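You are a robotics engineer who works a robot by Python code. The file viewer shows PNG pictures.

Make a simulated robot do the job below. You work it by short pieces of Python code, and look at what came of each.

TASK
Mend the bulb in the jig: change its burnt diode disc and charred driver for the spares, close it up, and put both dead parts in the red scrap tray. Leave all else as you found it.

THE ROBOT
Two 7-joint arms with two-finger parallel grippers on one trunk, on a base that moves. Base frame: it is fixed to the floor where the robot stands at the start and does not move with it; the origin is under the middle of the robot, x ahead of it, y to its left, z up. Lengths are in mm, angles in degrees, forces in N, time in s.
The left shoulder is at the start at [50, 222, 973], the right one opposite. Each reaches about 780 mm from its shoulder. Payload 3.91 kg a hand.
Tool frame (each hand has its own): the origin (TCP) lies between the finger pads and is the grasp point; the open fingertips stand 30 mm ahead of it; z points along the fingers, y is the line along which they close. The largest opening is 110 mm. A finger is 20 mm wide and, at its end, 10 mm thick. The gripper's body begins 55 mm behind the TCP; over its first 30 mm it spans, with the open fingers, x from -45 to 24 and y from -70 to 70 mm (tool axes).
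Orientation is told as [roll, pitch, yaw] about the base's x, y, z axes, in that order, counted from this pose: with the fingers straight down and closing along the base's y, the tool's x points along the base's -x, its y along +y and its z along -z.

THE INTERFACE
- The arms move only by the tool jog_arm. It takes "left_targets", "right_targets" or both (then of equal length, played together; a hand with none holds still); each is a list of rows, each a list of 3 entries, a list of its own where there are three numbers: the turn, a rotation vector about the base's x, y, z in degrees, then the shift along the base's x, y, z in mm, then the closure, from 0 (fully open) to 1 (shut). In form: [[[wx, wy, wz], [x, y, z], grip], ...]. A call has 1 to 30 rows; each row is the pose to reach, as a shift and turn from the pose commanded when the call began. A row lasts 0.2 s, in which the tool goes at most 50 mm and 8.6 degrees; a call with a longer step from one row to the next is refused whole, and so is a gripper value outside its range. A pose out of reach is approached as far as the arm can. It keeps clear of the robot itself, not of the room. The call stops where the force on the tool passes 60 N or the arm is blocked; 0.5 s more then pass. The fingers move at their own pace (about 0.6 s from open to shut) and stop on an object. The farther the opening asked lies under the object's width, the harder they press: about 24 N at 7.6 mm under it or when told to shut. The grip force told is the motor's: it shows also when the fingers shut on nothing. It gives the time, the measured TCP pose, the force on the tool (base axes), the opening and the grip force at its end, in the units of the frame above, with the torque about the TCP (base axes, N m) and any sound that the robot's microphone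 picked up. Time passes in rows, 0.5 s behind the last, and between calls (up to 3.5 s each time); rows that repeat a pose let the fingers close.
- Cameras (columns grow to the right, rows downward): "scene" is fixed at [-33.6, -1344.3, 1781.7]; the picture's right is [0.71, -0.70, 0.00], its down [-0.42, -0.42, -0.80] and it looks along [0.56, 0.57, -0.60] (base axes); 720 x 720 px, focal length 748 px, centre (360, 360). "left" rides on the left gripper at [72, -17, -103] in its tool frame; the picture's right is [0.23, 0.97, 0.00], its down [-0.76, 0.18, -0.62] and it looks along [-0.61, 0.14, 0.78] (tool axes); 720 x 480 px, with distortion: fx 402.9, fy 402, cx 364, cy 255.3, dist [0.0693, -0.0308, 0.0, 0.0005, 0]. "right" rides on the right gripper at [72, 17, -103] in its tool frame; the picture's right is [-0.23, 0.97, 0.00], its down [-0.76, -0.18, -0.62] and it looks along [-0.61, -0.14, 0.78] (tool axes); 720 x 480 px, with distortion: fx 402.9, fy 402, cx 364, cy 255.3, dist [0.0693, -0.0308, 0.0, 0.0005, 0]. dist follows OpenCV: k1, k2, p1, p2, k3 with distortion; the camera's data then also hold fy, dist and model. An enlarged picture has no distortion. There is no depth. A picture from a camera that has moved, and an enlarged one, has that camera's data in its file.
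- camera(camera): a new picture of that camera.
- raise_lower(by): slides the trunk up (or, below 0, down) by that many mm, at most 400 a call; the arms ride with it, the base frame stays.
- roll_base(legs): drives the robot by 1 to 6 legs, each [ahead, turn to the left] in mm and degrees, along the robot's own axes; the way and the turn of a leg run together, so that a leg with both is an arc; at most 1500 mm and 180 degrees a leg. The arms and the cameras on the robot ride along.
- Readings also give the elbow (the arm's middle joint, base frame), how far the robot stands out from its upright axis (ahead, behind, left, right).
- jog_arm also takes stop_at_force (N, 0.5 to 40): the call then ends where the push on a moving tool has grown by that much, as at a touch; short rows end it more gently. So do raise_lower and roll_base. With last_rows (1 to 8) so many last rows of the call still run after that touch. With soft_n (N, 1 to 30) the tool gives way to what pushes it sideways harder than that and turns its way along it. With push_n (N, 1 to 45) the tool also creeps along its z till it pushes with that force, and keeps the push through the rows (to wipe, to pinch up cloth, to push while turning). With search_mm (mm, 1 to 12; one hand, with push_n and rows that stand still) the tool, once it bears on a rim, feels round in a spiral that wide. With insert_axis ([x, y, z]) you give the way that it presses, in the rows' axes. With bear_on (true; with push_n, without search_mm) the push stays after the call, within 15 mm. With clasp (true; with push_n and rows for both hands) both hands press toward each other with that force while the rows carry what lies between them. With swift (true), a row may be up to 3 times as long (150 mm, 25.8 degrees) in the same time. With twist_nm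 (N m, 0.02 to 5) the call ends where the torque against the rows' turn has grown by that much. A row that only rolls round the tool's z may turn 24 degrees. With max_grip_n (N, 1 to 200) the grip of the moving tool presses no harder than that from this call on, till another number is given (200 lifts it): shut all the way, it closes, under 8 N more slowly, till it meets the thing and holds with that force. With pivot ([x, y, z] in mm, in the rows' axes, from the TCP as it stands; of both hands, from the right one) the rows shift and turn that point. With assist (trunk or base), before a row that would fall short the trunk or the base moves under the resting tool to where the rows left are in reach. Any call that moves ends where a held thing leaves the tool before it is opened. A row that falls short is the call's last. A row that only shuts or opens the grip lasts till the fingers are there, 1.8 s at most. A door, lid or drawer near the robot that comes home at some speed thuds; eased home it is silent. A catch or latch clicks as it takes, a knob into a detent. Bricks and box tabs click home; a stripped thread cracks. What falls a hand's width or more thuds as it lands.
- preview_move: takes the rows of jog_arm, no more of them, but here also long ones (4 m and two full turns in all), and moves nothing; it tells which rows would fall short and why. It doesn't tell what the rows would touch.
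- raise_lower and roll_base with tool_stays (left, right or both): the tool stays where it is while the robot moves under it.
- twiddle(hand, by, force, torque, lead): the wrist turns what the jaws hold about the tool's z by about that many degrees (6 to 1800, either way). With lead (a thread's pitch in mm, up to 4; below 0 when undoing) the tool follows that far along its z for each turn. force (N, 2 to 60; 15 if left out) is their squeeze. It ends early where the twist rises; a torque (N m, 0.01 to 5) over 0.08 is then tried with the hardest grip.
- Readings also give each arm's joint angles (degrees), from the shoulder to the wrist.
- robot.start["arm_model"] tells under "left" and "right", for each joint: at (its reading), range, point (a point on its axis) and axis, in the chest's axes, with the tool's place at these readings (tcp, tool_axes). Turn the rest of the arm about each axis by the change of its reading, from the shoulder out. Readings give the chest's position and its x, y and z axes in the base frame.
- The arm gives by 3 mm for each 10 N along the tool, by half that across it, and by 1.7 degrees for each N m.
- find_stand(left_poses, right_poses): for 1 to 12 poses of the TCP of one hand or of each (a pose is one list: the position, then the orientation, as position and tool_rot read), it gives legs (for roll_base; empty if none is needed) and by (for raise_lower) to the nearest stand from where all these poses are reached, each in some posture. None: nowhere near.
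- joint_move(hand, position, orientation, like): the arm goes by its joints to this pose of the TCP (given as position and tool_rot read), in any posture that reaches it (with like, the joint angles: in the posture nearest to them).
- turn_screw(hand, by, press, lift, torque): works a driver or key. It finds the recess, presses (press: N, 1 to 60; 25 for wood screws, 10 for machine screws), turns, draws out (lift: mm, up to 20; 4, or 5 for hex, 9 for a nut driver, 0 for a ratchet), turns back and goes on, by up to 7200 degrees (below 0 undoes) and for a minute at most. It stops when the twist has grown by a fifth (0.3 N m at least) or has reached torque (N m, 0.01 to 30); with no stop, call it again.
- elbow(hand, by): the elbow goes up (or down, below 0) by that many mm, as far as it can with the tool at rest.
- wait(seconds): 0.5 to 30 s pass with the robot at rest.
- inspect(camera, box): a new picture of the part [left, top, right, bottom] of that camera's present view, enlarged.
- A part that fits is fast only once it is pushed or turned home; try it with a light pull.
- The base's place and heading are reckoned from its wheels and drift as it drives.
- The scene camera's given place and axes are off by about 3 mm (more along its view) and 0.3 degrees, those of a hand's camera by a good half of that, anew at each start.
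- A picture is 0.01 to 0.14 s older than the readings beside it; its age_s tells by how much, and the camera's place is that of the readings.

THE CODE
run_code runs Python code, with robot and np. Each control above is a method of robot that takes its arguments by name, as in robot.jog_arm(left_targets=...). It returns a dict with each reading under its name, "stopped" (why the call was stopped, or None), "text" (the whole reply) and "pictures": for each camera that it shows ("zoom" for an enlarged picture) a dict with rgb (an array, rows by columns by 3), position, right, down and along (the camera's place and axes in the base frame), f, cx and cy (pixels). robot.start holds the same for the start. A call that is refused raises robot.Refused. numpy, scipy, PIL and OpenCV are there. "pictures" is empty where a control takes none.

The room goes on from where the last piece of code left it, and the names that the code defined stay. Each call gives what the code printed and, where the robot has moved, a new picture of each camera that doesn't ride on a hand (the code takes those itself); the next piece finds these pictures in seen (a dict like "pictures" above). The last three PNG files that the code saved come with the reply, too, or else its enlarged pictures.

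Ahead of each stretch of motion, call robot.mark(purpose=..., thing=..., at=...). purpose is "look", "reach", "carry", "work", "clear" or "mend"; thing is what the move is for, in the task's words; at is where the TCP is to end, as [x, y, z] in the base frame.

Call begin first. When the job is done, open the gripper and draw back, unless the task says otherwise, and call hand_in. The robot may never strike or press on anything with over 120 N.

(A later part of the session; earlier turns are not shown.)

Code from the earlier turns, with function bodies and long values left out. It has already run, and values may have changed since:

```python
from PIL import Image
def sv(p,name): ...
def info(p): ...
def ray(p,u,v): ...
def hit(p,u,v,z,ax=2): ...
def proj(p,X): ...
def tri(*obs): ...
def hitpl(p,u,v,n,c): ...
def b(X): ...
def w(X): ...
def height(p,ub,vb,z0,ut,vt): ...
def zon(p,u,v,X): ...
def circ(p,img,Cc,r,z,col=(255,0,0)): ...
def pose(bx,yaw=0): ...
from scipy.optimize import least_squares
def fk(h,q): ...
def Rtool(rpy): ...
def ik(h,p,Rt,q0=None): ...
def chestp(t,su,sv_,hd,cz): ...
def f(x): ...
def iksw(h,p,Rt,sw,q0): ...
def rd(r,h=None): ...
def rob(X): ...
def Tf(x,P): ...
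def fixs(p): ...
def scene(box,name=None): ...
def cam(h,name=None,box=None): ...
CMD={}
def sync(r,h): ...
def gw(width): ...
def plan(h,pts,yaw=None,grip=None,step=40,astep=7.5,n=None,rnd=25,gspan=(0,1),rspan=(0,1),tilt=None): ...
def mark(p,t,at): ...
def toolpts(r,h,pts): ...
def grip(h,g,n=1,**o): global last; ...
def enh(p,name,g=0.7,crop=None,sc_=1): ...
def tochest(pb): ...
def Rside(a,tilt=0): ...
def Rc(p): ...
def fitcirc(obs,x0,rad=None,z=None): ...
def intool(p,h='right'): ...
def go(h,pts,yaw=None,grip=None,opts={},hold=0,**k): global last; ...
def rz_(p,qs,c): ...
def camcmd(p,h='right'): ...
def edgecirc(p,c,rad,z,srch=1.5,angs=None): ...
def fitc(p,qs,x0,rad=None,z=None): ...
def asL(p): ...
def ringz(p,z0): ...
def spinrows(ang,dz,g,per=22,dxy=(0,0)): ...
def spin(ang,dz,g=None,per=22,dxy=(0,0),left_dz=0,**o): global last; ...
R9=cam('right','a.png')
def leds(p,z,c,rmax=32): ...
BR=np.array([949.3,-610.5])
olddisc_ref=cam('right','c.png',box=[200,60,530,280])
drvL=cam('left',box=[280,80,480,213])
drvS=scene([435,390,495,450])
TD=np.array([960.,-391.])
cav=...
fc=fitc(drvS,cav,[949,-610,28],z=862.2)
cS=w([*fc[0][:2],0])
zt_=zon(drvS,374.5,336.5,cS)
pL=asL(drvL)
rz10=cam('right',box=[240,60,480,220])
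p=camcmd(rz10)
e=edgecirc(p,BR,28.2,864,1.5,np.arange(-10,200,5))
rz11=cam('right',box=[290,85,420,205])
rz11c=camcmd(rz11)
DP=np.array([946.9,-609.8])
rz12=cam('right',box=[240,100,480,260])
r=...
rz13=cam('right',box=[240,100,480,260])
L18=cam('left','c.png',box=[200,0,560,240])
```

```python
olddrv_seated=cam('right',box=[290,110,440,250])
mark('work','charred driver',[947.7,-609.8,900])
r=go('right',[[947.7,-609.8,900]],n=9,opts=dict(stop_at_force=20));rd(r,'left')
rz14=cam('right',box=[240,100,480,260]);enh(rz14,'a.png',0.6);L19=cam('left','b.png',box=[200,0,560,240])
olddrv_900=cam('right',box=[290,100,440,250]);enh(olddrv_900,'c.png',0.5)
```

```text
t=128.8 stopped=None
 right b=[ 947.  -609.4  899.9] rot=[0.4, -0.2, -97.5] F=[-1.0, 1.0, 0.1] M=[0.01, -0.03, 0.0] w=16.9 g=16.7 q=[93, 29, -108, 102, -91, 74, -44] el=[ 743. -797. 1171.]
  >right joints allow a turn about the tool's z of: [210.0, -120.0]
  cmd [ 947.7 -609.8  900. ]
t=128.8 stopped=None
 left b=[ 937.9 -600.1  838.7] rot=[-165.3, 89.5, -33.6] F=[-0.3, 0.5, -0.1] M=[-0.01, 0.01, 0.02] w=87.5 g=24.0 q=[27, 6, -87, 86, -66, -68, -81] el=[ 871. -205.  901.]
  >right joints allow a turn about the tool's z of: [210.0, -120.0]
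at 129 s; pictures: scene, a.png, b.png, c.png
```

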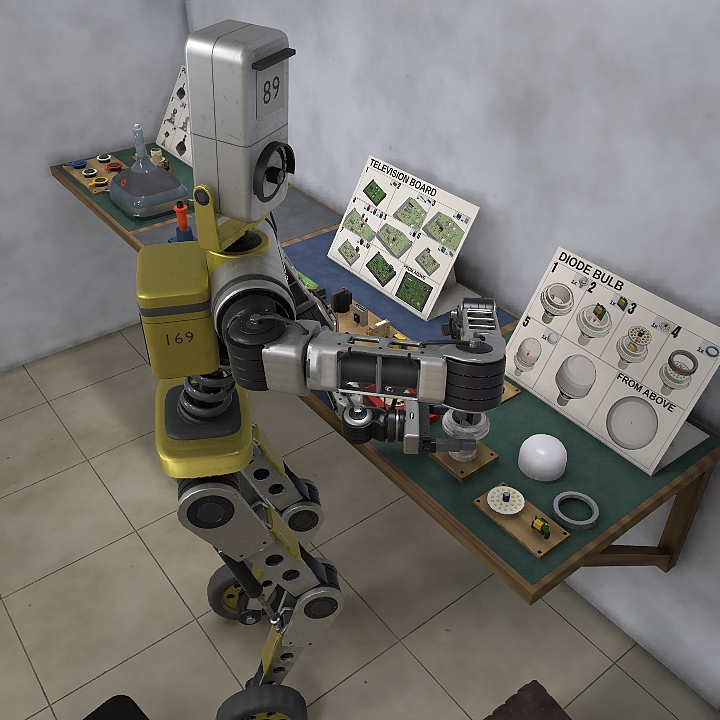

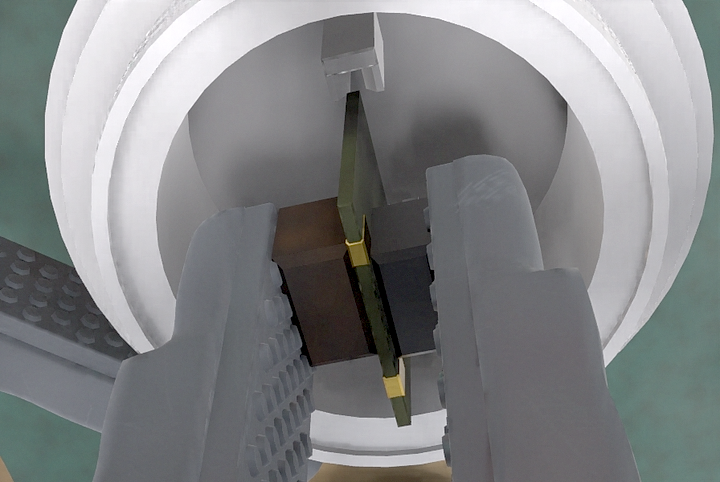

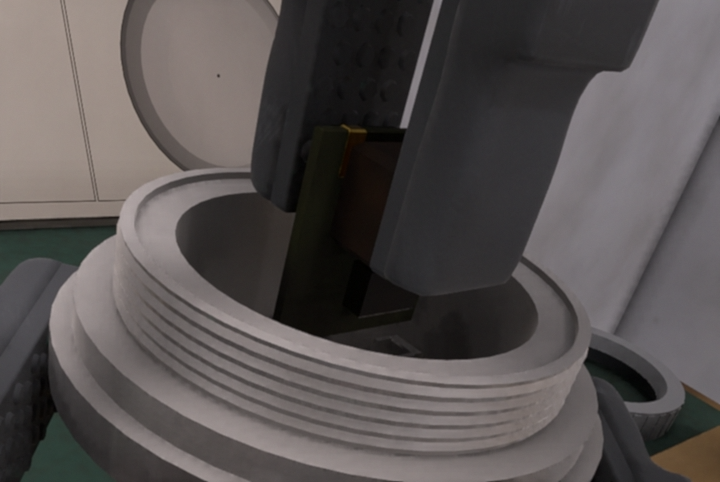

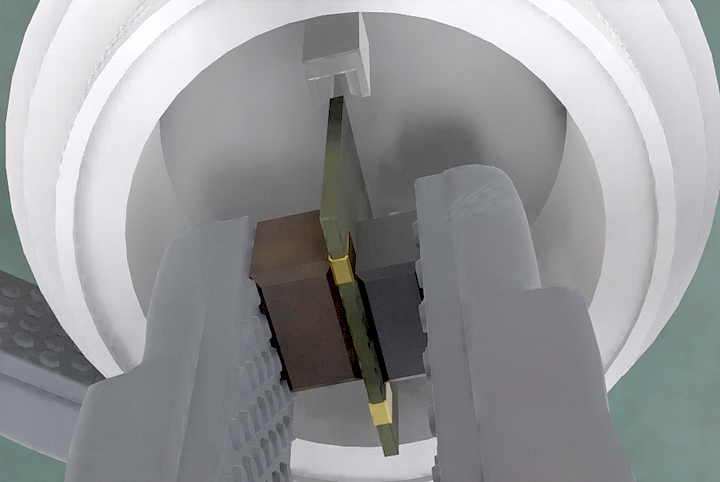

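```python
TV=np.array([968.,-456.])
mark('carry','charred driver',[*TV,806])
pts=[[947.7,-609.8,950],[975,-465,945],[*TV,870],[*TV,816]]
rows,_=plan('right',pts,yaw=-115,rnd=25,step=35,rspan=(0.15,0.75));t=robot.preview_move(right_targets=rows)['text'];print(t)
assert 'every row' in t
r=go('right',pts,yaw=-115,rnd=25,step=35,rspan=(0.15,0.75))
r=go('right',[[*TV,802]],n=10,opts=dict(stop_at_force=2.5));rd(r,'left')
R12=cam('right','a.png');emptyS=scene([435,390,495,450]);enh(emptyS,'b.png',0.8)
```

```text
every row is in reach
t=132.0 stopped=None
 right b=[ 967.1 -453.1  815.6] rot=[0.1, -0.3, -123.2] F=[-0.2, -0.6, 0.2] M=[0.0, 0.01, -0.01] w=16.9 g=16.7 q=[84, 1, -113, 86, -95, 67, -3] el=[ 824. -676. 1122.]
  >right joints allow a turn about the tool's z of: [190.0, -170.0]
  cmd [ 968. -456.  816.]
t=133.9 stopped=stopped in row 7 (right hand): the force on the tool changed by as much as was asked; the commanded pose now lies on the row's line, as far along as the tool got
 right b=[ 968.5 -455.   811. ] rot=[0.1, -0.2, -123.3] F=[-0.8, 0.0, 0.7] M=[0.02, 0.03, -0.04] w=16.9 g=16.3 q=[83, 1, -113, 85, -96, 67, -3] el=[ 826. -677. 1117.]
  >right joints allow a turn about the tool's z of: [190.0, -170.0]
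  >stopped in row 7 (right hand): the force on the tool changed by as much as was asked; the commanded pose now lies on the row's line, as far along as the tool got
  cmd [ 968. -456.  811.]
t=133.9 stopped=stopped in row 7 (right hand): the force on the tool changed by as much as was asked; the commanded pose now lies on the row's line, as far along as the tool got
 left b=[ 937.9 -600.   838.6] rot=[-164.0, 89.7, -32.4] F=[0.6, 0.2, -0.3] M=[0.01, -0.02, -0.01] w=87.5 g=24.1 q=[27, 7, -87, 86, -66, -68, -81] el=[ 871. -205.  901.]
  >right joints allow a turn about the tool's z of: [190.0, -170.0]
  >stopped in row 7 (right hand): the force on the tool changed by as much as was asked; the commanded pose now lies on the row's line, as far along as the tool got
at 134 s; pictures: scene, a.png, b.png
```

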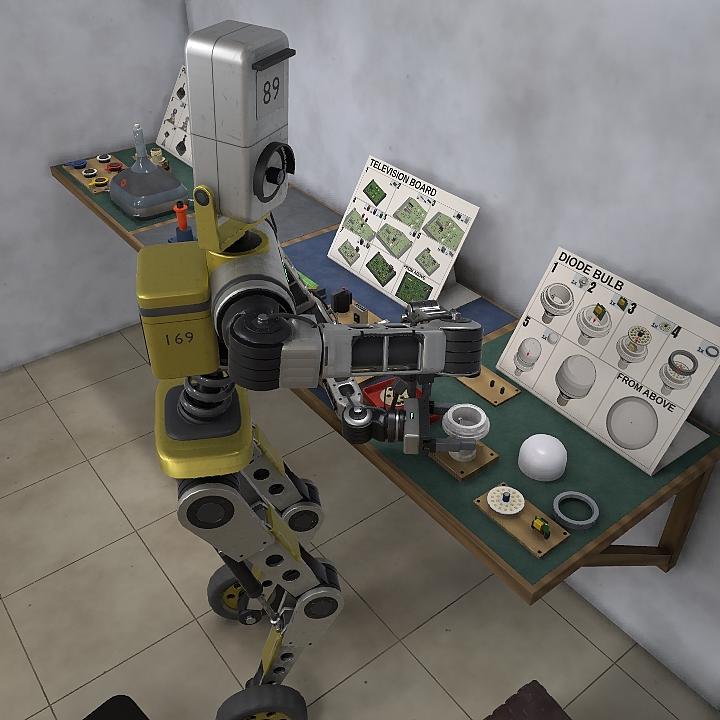

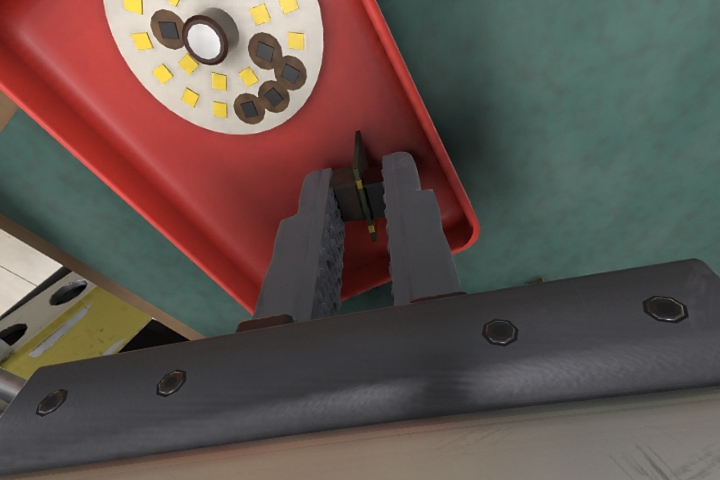

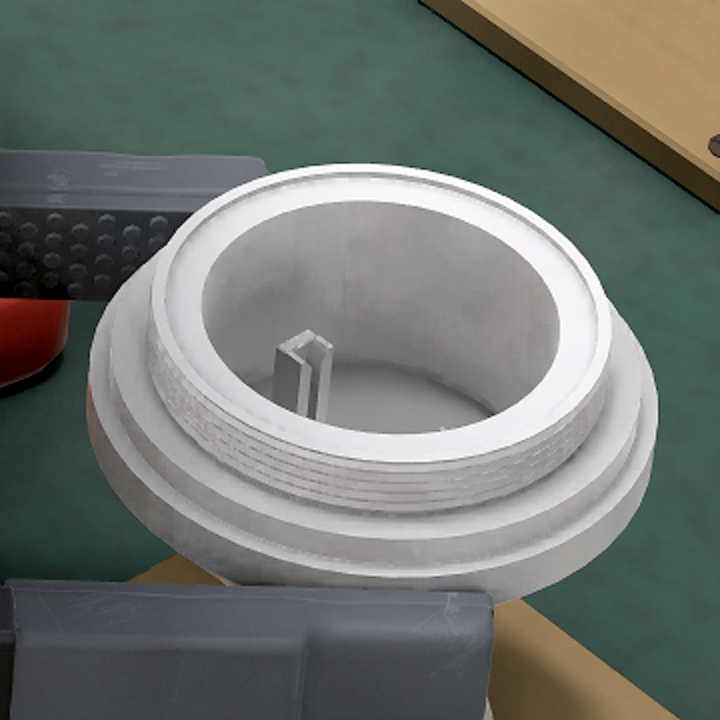

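```python
pt=intool(rz14)
print(hit(pt,343,205,15,0),hit(pt,352.5,93,15,0),hit(pt,403,426,-15,0))
pt=intool(olddisc_ref)
s=least_squares(lambda x:[np.linalg.norm(hit(pt,*q,x[2])[:2]-x[:2])-34.2 for q in [(152,240),(190,135),(270,78),(360,61),(450,80),(525,150),(555,245),(360,422),(175,325),(530,335)]],[0,0,33]);print(s.x,s.fun)
enh(scene([375,360,465,450]),'a.png',0.6)
enh(cam('right',box=[300,100,420,180]),'b.png',0.7)
```

```text
[15.    0.51 15.96] [15.    1.16 46.74] [-15.     0.56  15.63]
[ 0.32 -0.42 33.08] [ 0.12  0.1  -0.19 -0.11  0.29 -0.33 -0.08 -0.34  0.06  0.46]
at 134 s; pictures: a.png, b.png
```

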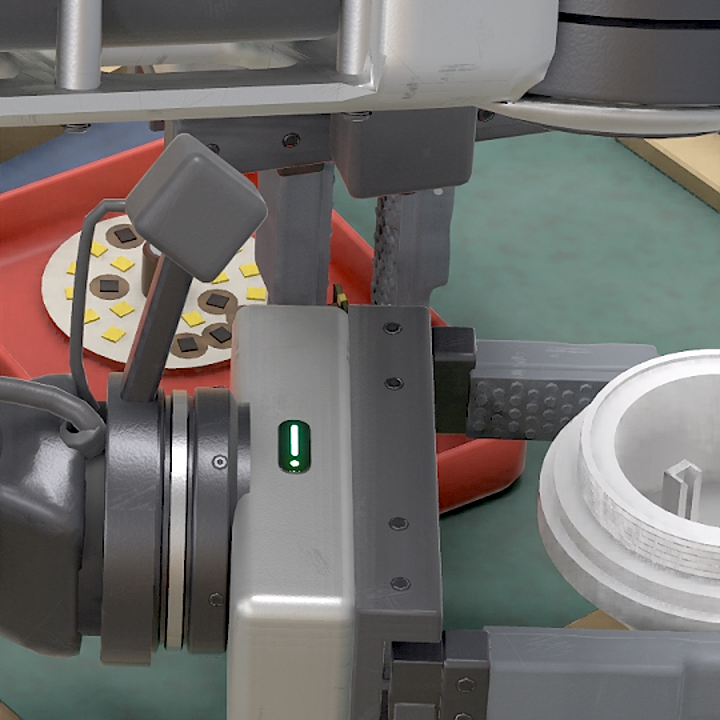

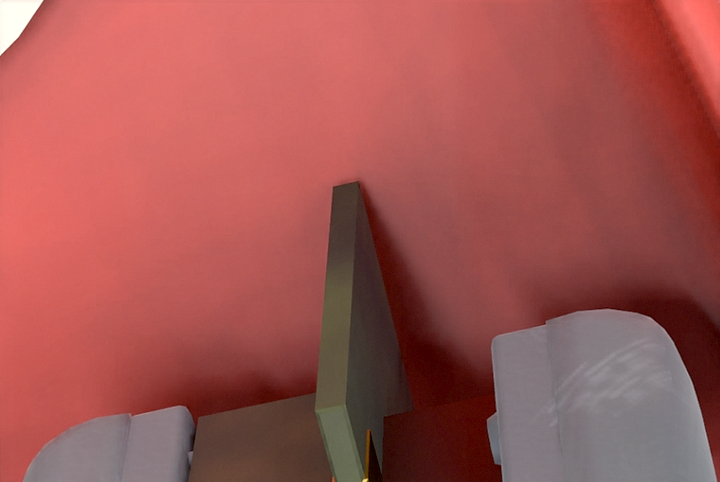

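```python
s1=b(hit(R9,173,156,767.5));print(s1,s1+[-33,27.8,0])
SD=np.array([919.,-836.5])
mark('clear','charred driver',[*TV,900])
r=go('right',[[*TV,810]],grip=gw(34),n=4)
mark('reach','spare driver',[*SD,815])
r=go('right',[[*TV,940],[960,-620,945],[*SD,920],[*SD,848]],yaw=-90,rspan=(0.25,0.85),rnd=50,step=40)
rz15=cam('right','a.png',box=[240,60,480,220]); R13=cam('right','b.png'); enh(scene([355,360,455,460]),'c.png',0.7)
```

```text
[ 951.18 -864.4   767.5 ] [ 918.18 -836.6   767.5 ]
t=135.4 stopped=None
 right b=[ 966.3 -455.2  809.3] rot=[0.1, -0.2, -123.2] F=[-0.4, 0.5, -0.4] M=[-0.02, 0.04, 0.01] w=33.7 g=0.1 q=[83, 1, -113, 85, -96, 67, -3] el=[ 822. -677. 1117.]
  >right joints allow a turn about the tool's z of: [180.0, -170.0]
  cmd [ 968. -456.  810.]
t=140.0 stopped=None
 right b=[ 919.3 -834.4  846.9] rot=[0.1, 0.0, -98.3] F=[0.1, -0.1, 0.5] M=[0.0, -0.01, 0.04] w=33.7 g=0.1 q=[87, 50, -109, 81, -89, 68, -83] el=[ 652. -846. 1144.]
  >right joints allow a turn about the tool's z of: [250.0, -80.0]
  cmd [ 919.  -836.5  848. ]
at 140 s; pictures: scene, a.png, b.png, c.png
```

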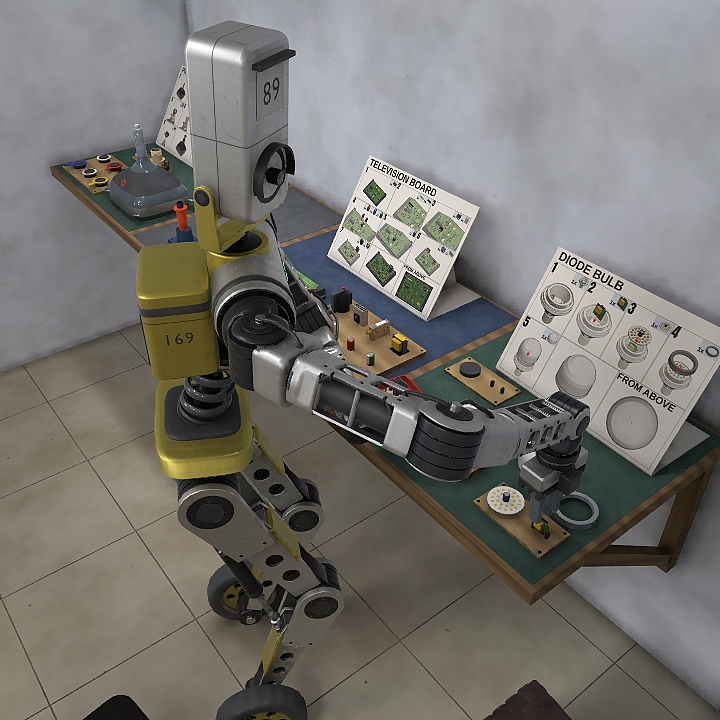

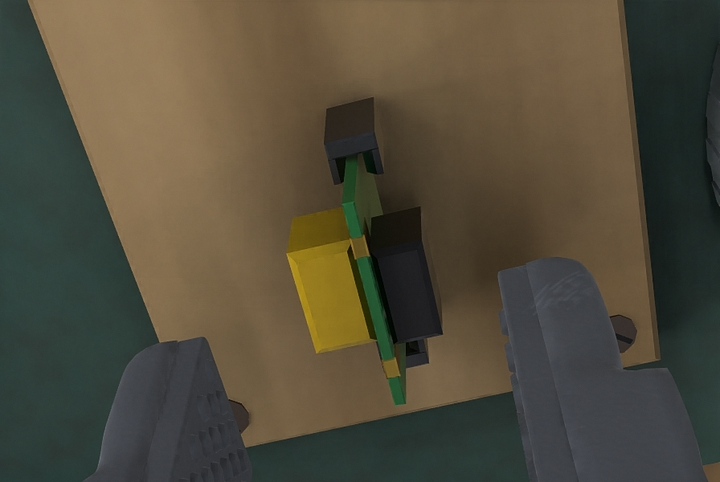

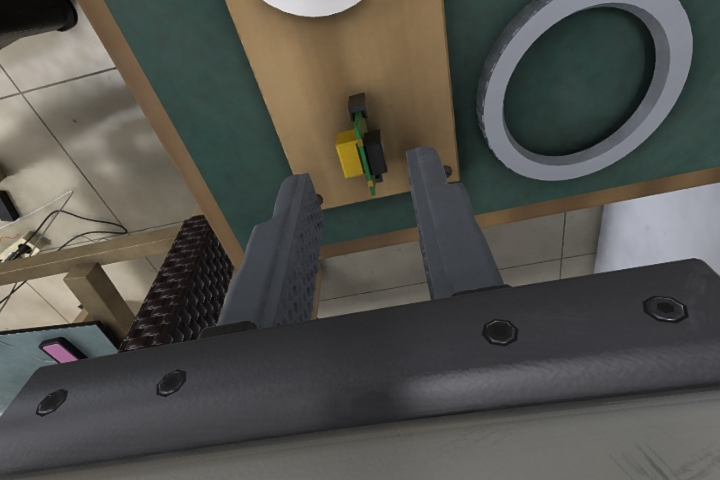

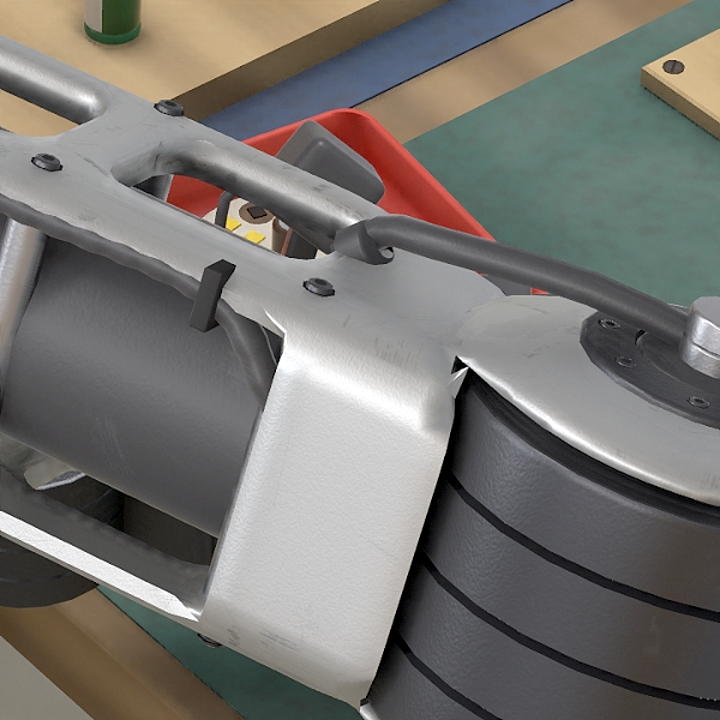

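```python
p=camcmd(rz15)
for z in (796,797.5,799):
    e1,e2=b(hit(p,348.5,204,z)),b(hit(p,400,404,z));y1,y2,k2=b(hit(p,287,254,z-2.5)),b(hit(p,316,352.5,z-2.5)),b(hit(p,442,334,z-2.5))
    print(z,(e1+e2)/2,np.linalg.norm(e1-e2),np.degrees(np.arctan2(*(e1-e2)[1::-1])),y1,y2,k2)
for z in (765,767.5): print([b(hit(p,*q,z)) for q in [(36,0),(160,330),(619,0),(653,350),(250,447),(650,361)]])
```

```text
796 [ 919.42 -837.72  796.  ] 30.684492076770248 90.31853125727619 [ 909.24 -828.17  793.5 ] [ 909.28 -843.47  793.5 ] [ 927.49 -844.72  793.5 ]
797.5 [ 919.58 -837.01  797.5 ] 30.387545379253158 90.31853125727584 [ 909.5  -827.57  795.  ] [ 909.54 -842.72  795.  ] [ 927.57 -843.96  795.  ]
799 [ 919.74 -836.3   799.  ] 30.090598681735955 90.31853125727592 [ 909.75 -826.96  796.5 ] [ 909.79 -841.97  796.5 ] [ 927.65 -843.19  796.5 ]
[array([ 880.03, -795.23,  765.  ]), array([ 880.05, -847.76,  765.  ]), array([ 960.31, -813.99,  765.  ]), array([ 960.21, -870.31,  765.  ]), array([ 888.11, -873.27,  765.  ]), array([ 959.53, -872.28,  765.  ])]
[array([ 880.79, -794.82,  767.5 ]), array([ 880.8 , -846.64,  767.5 ]), array([ 959.98, -813.32,  767.5 ]), array([ 959.88, -868.88,  767.5 ]), array([ 888.75, -871.81,  767.5 ]), array([ 959.21, -870.83,  767.5 ])]
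at 140 s; pictures: none, as the robot has not moved
```

```python
SD=np.array([918.8,-836.6])
r=go('right',[[*SD,814]],yaw=-89.8,grip=gw(27),step=15)
r=grip('right',1,max_grip_n=24)
rz16=cam('right',box=[240,100,480,260]);enh(rz16,'a.png',0.6)
```

```text
t=141.1 stopped=None
 right b=[ 919.1 -836.3  813.7] rot=[0.4, -0.3, -98.2] F=[0.0, -0.3, -0.1] M=[0.0, 0.03, -0.01] w=28.5 g=0.0 q=[83, 48, -110, 78, -90, 64, -84] el=[ 658. -840. 1126.]
  >right joints allow a turn about the tool's z of: [250.0, -80.0]
  cmd [ 918.8 -836.6  814. ]
t=141.7 stopped=None
 right b=[ 919.3 -836.1  813.7] rot=[0.5, -0.3, -98.1] F=[0.4, -0.4, 0.1] M=[0.02, -0.03, 0.03] w=16.7 g=24.4 q=[83, 48, -110, 78, -90, 64, -84] el=[ 658. -840. 1126.]
  >right joints allow a turn about the tool's z of: [250.0, -80.0]
at 142 s; pictures: scene, a.png
```

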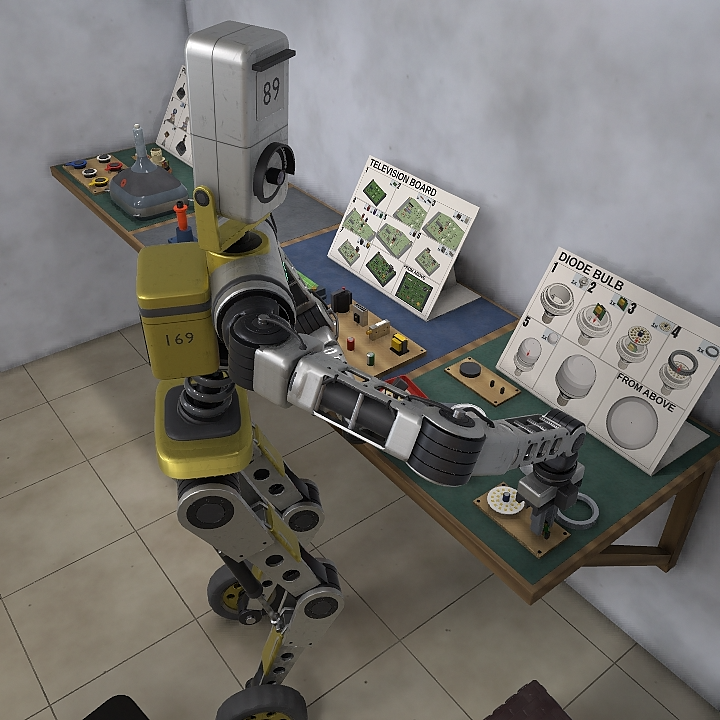

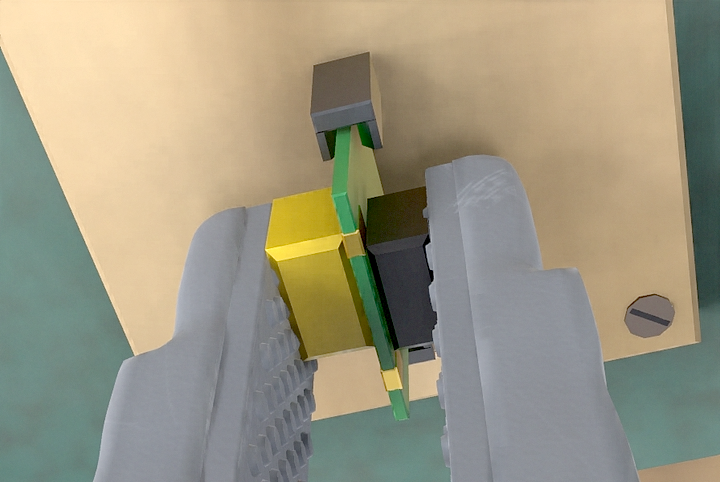

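```python
mark('carry','spare driver',[948,-610.8,877])
r=go('right',[[*SD,834]],n=5,opts=dict(stop_at_force=12))
assert not r['stopped']
IP=np.array([948.0,-610.8])
r=go('right',[[*SD,945],[*IP,948],[*IP,900]],yaw=-89.3,rnd=40,step=32)
```

```text
t=143.1 stopped=None
 right b=[ 918.7 -835.3  831.8] rot=[0.4, -0.3, -98.1] F=[-1.0, 0.4, -0.2] M=[0.0, -0.02, 0.04] w=16.6 g=23.9 q=[85, 49, -109, 80, -90, 66, -83] el=[ 650. -843. 1137.]
  >right joints allow a turn about the tool's z of: [250.0, -80.0]
  cmd [ 918.8 -836.6  834. ]
t=146.9 stopped=None
 right b=[ 947.4 -610.7  899.1] rot=[0.2, -0.1, -97.8] F=[1.0, -0.1, -0.2] M=[-0.02, -0.01, 0.01] w=16.6 g=23.9 q=[93, 30, -108, 101, -90, 74, -44] el=[ 741. -795. 1172.]
  >right joints allow a turn about the tool's z of: [210.0, -120.0]
  cmd [ 948.  -610.8  900. ]
at 147 s; pictures: scene
```

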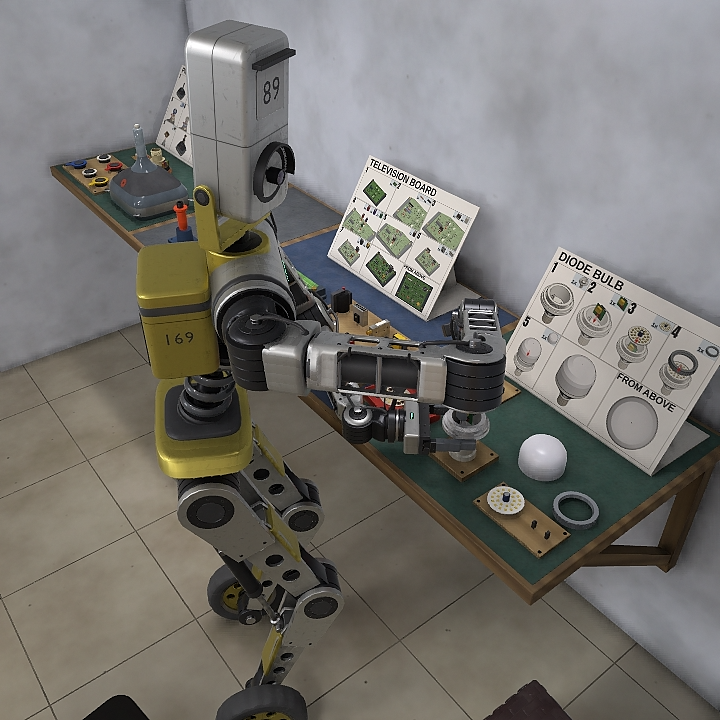

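```python
rz17=cam('right',box=[240,100,480,260]);enh(rz17,'a.png',0.8);L20=cam('left','b.png',box=[200,0,560,240])
rz18=cam('right',box=[310,95,400,155]);enh(rz18,'c.png',1.0)
```

```text
at 147 s; pictures: a.png, b.png, c.png
```

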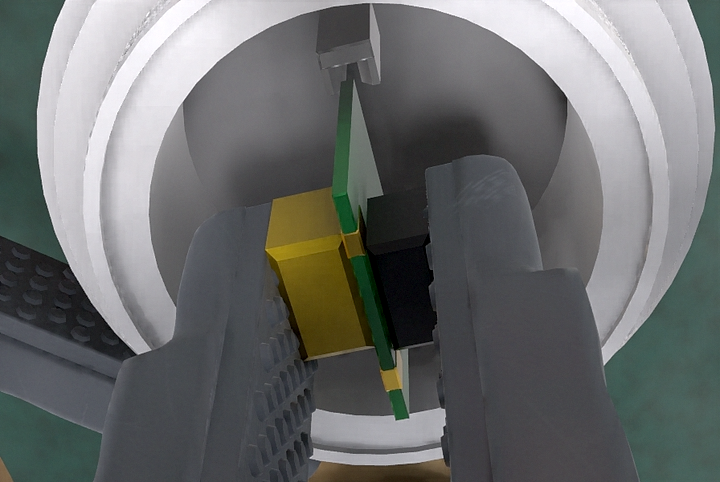

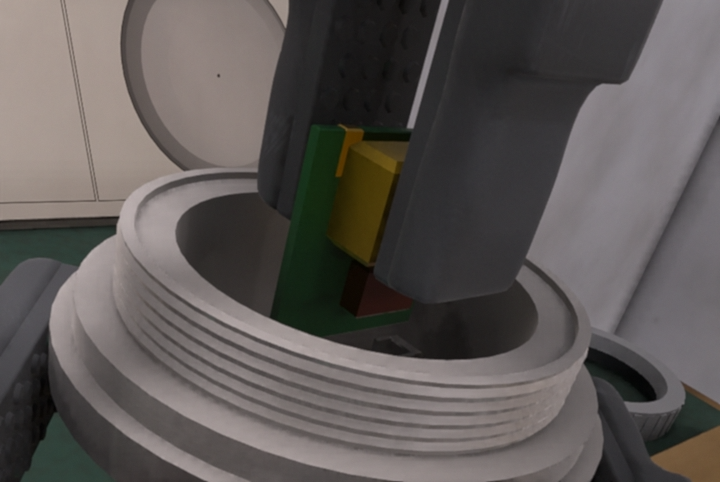

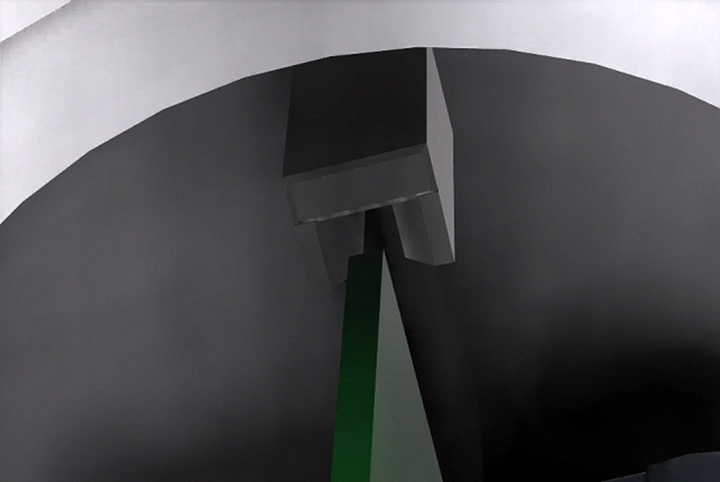

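```python
IP=np.array([948.2,-610.9])
mark('work','spare driver',[*IP,876])
r=go('right',[[*IP,876]],n=12,opts=dict(stop_at_force=8));rd(r,'left')
rz19=cam('right',box=[240,100,480,260]);enh(rz19,'a.png',0.8);L21=cam('left',box=[200,0,560,240]);enh(L21,'b.png',0.6);enh(L18,'c.png',0.6)
```

```text
t=148.8 stopped=stopped in row 7 (right hand): the force on the tool changed by as much as was asked; the commanded pose now lies on the row's line, as far along as the tool got
 right b=[ 947.4 -610.   892.6] rot=[0.2, -0.1, -97.7] F=[-1.1, -0.5, -0.4] M=[0.02, 0.0, -0.02] w=16.6 g=24.1 q=[92, 29, -108, 101, -91, 73, -44] el=[ 741. -795. 1167.]
  >right joints allow a turn about the tool's z of: [210.0, -120.0]
  >stopped in row 7 (right hand): the force on the tool changed by as much as was asked; the commanded pose now lies on the row's line, as far along as the tool got
  cmd [ 948.06 -610.83  892.61]
t=148.8 stopped=stopped in row 7 (right hand): the force on the tool changed by as much as was asked; the commanded pose now lies on the row's line, as far along as the tool got
 left b=[ 938.1 -600.9  838.6] rot=[-169.2, 89.7, -37.6] F=[-0.5, -0.3, -0.5] M=[0.02, -0.03, -0.03] w=87.5 g=23.8 q=[27, 6, -87, 86, -66, -68, -81] el=[ 869. -207.  895.]
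  >right joints allow a turn about the tool's z of: [210.0, -120.0]
  >stopped in row 7 (right hand): the force on the tool changed by as much as was asked; the commanded pose now lies on the row's line, as far along as the tool got
at 149 s; pictures: scene, a.png, b.png, c.png
```

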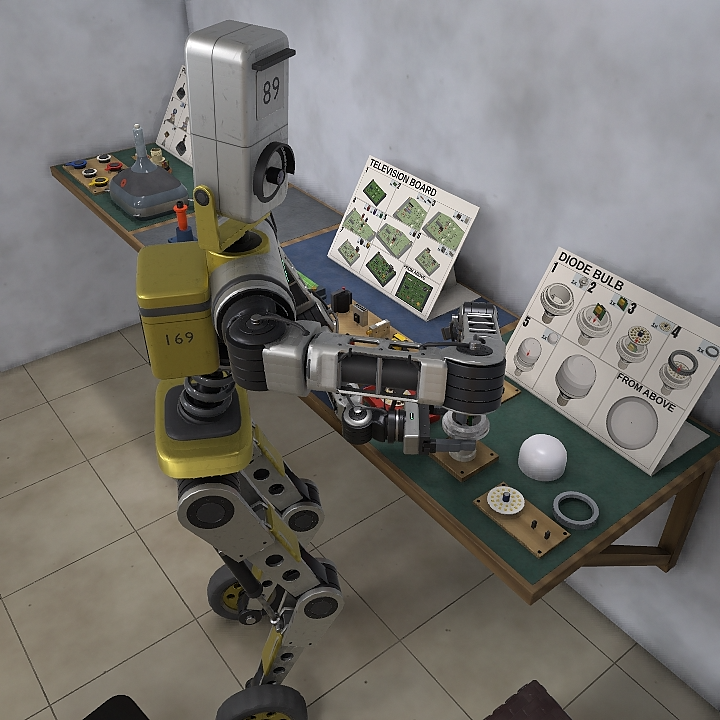

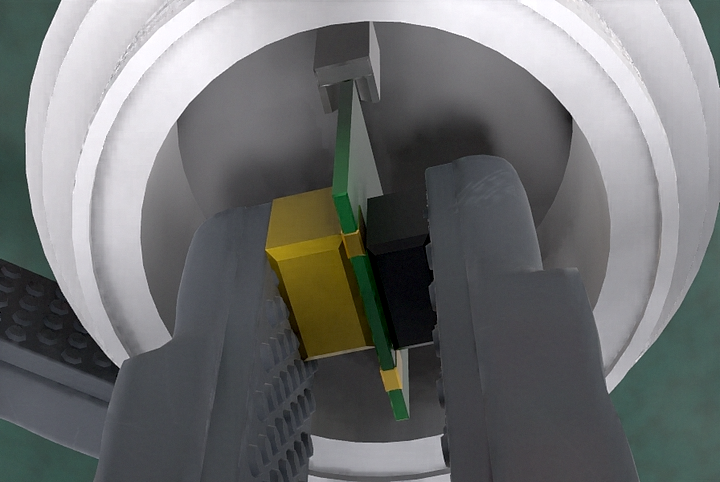

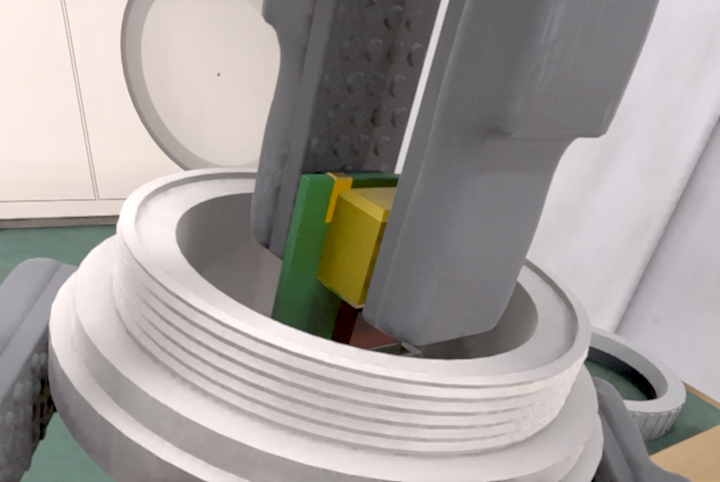

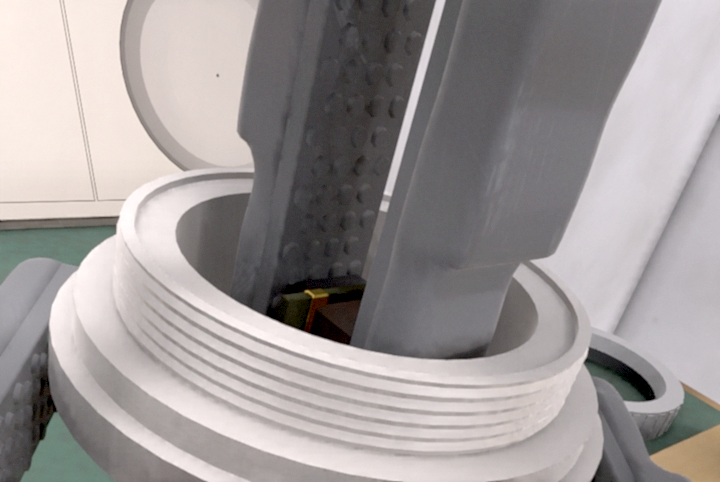

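```python
rz20=cam('right',box=[325,105,385,145]);enh(rz20,'a.png',0.7)
L22=cam('left',box=[370,150,430,190]);im=L22['rgb'].astype(float);Image.fromarray((np.clip(im/np.percentile(im[:250],99.9),0,1)**0.7*255).astype(np.uint8)).save('b.png')
print(olddrv_seated['rgb'].shape);enh(olddrv_seated,'c.png',0.6,crop=(260,40,440,160),sc_=4)
```

```text
(482, 720, 3)
at 149 s; pictures: a.png, b.png, c.png
```

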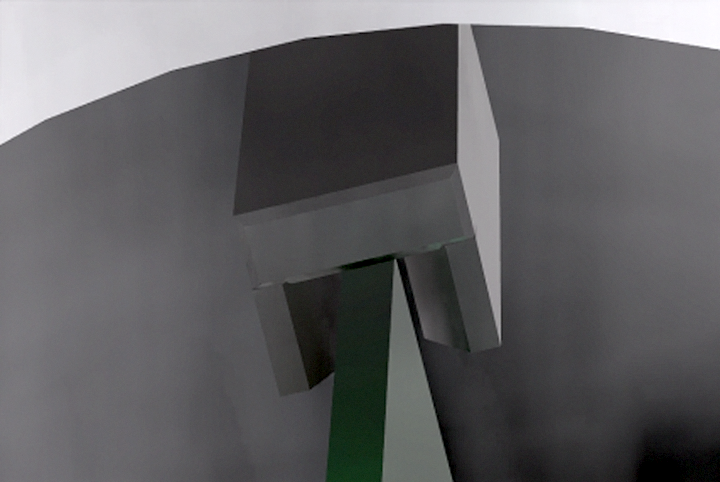

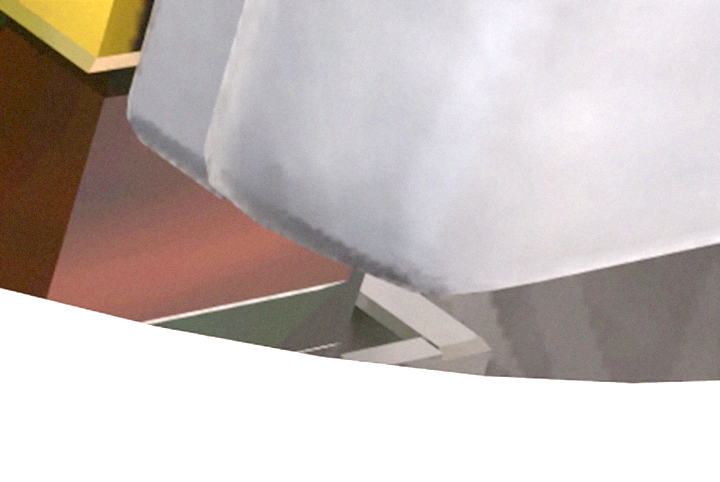

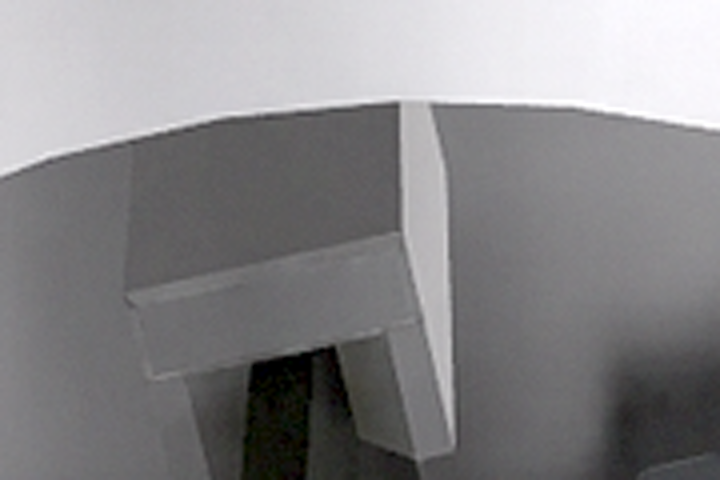

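```python
def cavity(pic,rad=28.46):
    p=camcmd(pic);c=b(CMD['right']['p'])
    e=edgecirc(p,[949,-610],rad,864,2.5,np.arange(5,200,4));f=fitc(p,e,[949,-610,864],rad=rad);return f[0][:3],f[1]
print('now',cavity(rz19),b(CMD['right']['p']))
p=camcmd(rz19)
def board(p,qn,qf,qb,L=30.0):
    s=least_squares(lambda x:np.linalg.norm(hit(p,*qn,x[0])-hit(p,*qf,x[0]))-L,[870]);z=s.x[0]
    n_,f_=b(hit(p,*qn,z)),b(hit(p,*qf,z));print('top',n_,f_,(n_+f_)/2,'bottom',None if qb is None else b(hit(p,*qb,z-30.5)))
board(p,(339,195),(401,419),(346.5,82))
p2=camcmd(rz20)
for z in (845,846,847): print(z,b(hit(p2,252,290,z)),b(hit(p2,474,236,z)),b(hit(p2,368,264,z)))
# both posts, in the earlier view
for z in (845,846,847): print(z,'near',b(hit(rz11c,346,105,z)),'far outer',b(hit(rz11c,440,390,z)),'near outer',b(hit(rz11c,342,83,z)))
sav=dict(CMD['right']);CMD['right']=dict(sav,p=w([946.9,-609.8,877]));print('old seated',cavity(rz13));board(camcmd(rz13),(343,205),(403,426),(352.5,93));CMD['right']=sav
```

```text
now (array([ 948.9 , -609.54,  863.84]), np.float64(0.03)) [ 948.06 -610.83  892.61]
top [ 948.44 -593.92  878.11] [ 948.93 -623.91  878.11] [ 948.68 -608.92  878.11] bottom [ 948.81 -593.62  847.61]
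845 [ 944.82 -594.51  845.  ] [ 952.08 -594.33  845.  ] [ 948.61 -594.48  845.  ]
846 [ 944.95 -594.14  846.  ] [ 952.16 -593.96  846.  ] [ 948.71 -594.11  846.  ]
847 [ 945.08 -593.77  847.  ] [ 952.24 -593.59  847.  ] [ 948.82 -593.74  847.  ]
845 near [ 947.84 -594.59  845.  ] far outer [ 950.34 -629.03  845.  ] near outer [ 948.   -592.32  845.  ]
846 near [ 947.95 -594.26  846.  ] far outer [ 950.44 -628.5   846.  ] near outer [ 948.11 -592.    846.  ]
847 near [ 948.06 -593.93  847.  ] far outer [ 950.53 -627.97  847.  ] near outer [ 948.21 -591.69  847.  ]
old seated (array([ 948.17, -609.86,  863.84]), np.float64(0.04))
top [ 947.35 -594.34  861.99] [ 947.72 -624.34  861.99] [ 947.54 -609.34  861.99] bottom [ 948.   -594.32  831.49]
at 149 s; pictures: none, as the robot has not moved
```

```python
IP=np.array([948.1,-611.9])
r=go('right',[[*IP,893.0]],n=2)
rz21=cam('right',box=[325,105,385,145]);enh(rz21,'c.png',0.7)
r=go('right',[[*IP,876]],n=10,opts=dict(stop_at_force=8));rd(r,'left')
rz19=cam('right',box=[240,100,480,260]);enh(rz19,'a.png',0.8);L21=cam('left',box=[200,0,560,240]);enh(L21,'b.png',0.6)
print('now',cavity(rz19),b(CMD['right']['p']))
```

```text
t=149.3 stopped=None
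 right b=[ 947.4 -609.9  892.8] rot=[0.2, -0.1, -97.7] F=[0.3, 0.1, -0.3] M=[0.02, 0.01, 0.03] w=16.6 g=24.1 q=[92, 29, -108, 101, -91, 73, -44] el=[ 741. -795. 1167.]
  >right joints allow a turn about the tool's z of: [210.0, -120.0]
  cmd [ 948.1 -611.9  893. ]
t=151.6 stopped=None
 right b=[ 948.2 -611.   876.2] rot=[0.2, -0.1, -97.7] F=[0.9, 0.0, -0.2] M=[0.03, -0.05, 0.0] w=16.6 g=24.0 q=[91, 29, -109, 100, -93, 71, -44] el=[ 744. -796. 1158.]
  >right joints allow a turn about the tool's z of: [220.0, -120.0]
  cmd [ 948.1 -611.9  876. ]
t=151.6 stopped=None
 left b=[ 938.3 -600.8  838.2] rot=[-162.6, 89.6, -30.8] F=[0.5, 0.0, 0.5] M=[-0.02, 0.02, -0.01] w=87.5 g=24.0 q=[27, 7, -87, 86, -66, -68, -81] el=[ 870. -208.  896.]
  >right joints allow a turn about the tool's z of: [220.0, -120.0]
now (array([ 948.75, -609.76,  863.3 ]), np.float64(0.03)) [ 948.1 -611.9  876. ]
at 152 s; pictures: scene, c.png, a.png, b.png
```

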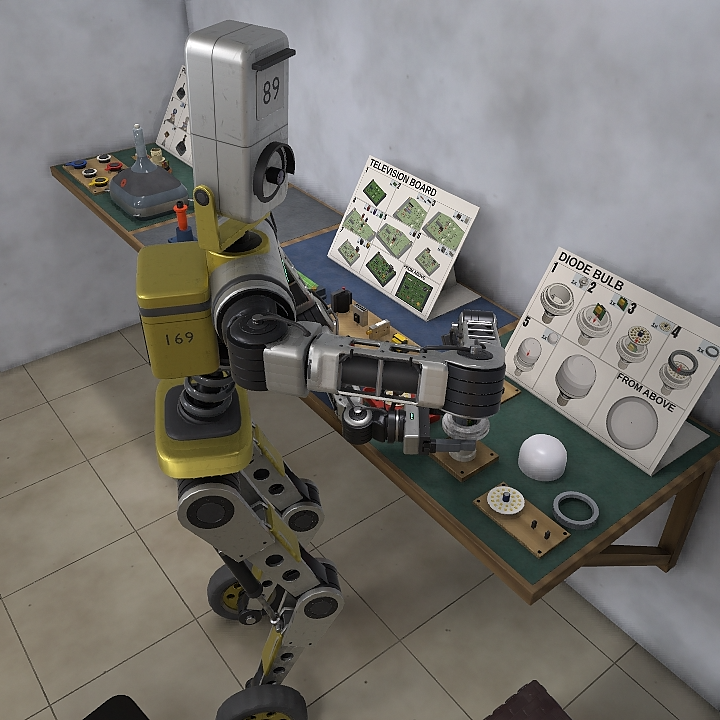

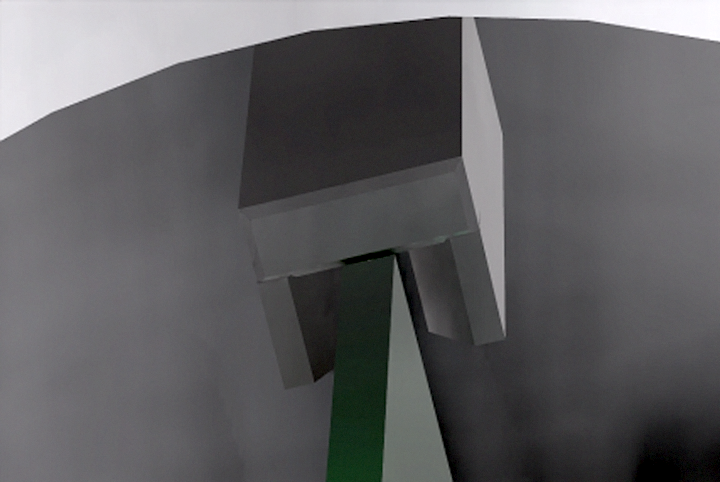

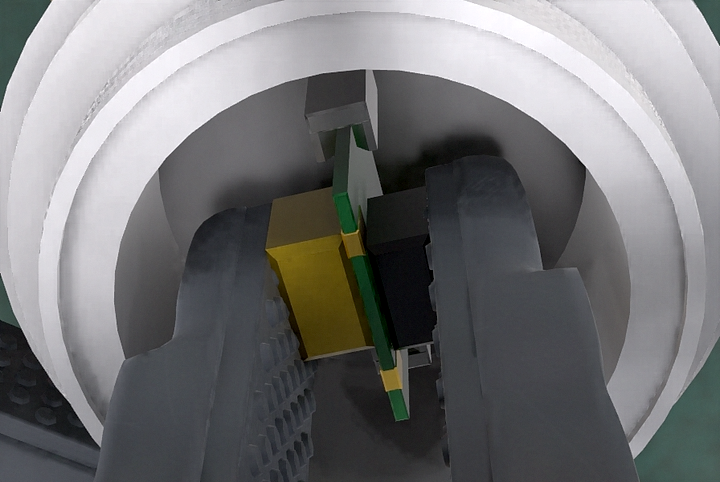

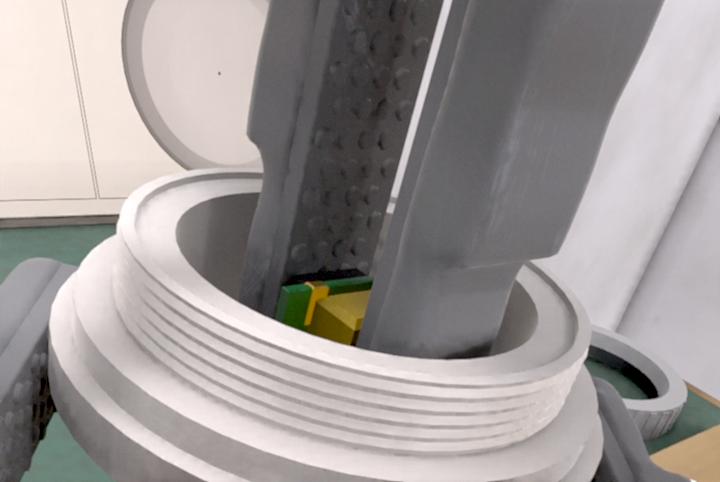

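```python
r=go('right',[[*IP,867]],n=9,opts=dict(stop_at_force=16));rd(r,'left')
rz22=cam('right',box=[240,100,480,260]);enh(rz22,'a.png',0.8);L23=cam('left',box=[200,0,560,240]);enh(L23,'b.png',0.6)
print('now',cavity(rz22),b(CMD['right']['p']));board(camcmd(rz22),(339,195),(401,419),(346.5,82))
```

```text
t=154.1 stopped=stopped in row 9 (right hand): the force on the tool changed by as much as was asked; the commanded pose now lies on the row's line, as far along as the tool got
 right b=[ 948.5 -610.8  875.3] rot=[0.3, -0.2, -97.7] F=[0.6, -1.0, 2.5] M=[-0.03, -0.01, -0.01] w=16.6 g=24.1 q=[90, 29, -109, 100, -93, 71, -44] el=[ 745. -793. 1156.]
  >right joints allow a turn about the tool's z of: [220.0, -120.0]
  >stopped in row 9 (right hand): the force on the tool changed by as much as was asked; the commanded pose now lies on the row's line, as far along as the tool got
  cmd [ 948.1 -611.9  875.3]
t=154.1 stopped=stopped in row 9 (right hand): the force on the tool changed by as much as was asked; the commanded pose now lies on the row's line, as far along as the tool got
 left b=[ 939.  -601.7  837.8] rot=[-163.7, 89.6, -32.0] F=[-1.4, 0.3, -0.3] M=[0.06, 0.01, -0.02] w=87.5 g=23.9 q=[27, 6, -87, 86, -66, -68, -81] el=[ 870. -207.  896.]
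  >right joints allow a turn about the tool's z of: [220.0, -120.0]
  >stopped in row 9 (right hand): the force on the tool changed by as much as was asked; the commanded pose now lies on the row's line, as far along as the tool got
now (array([ 949.04, -610.33,  864.08]), np.float64(0.04)) [ 948.1 -611.9  875.3]
top [ 948.48 -594.99  860.8 ] [ 948.96 -624.98  860.8 ] [ 948.72 -609.99  860.8 ] bottom [ 948.84 -594.69  830.3 ]
at 154 s; pictures: scene, a.png, b.png
```

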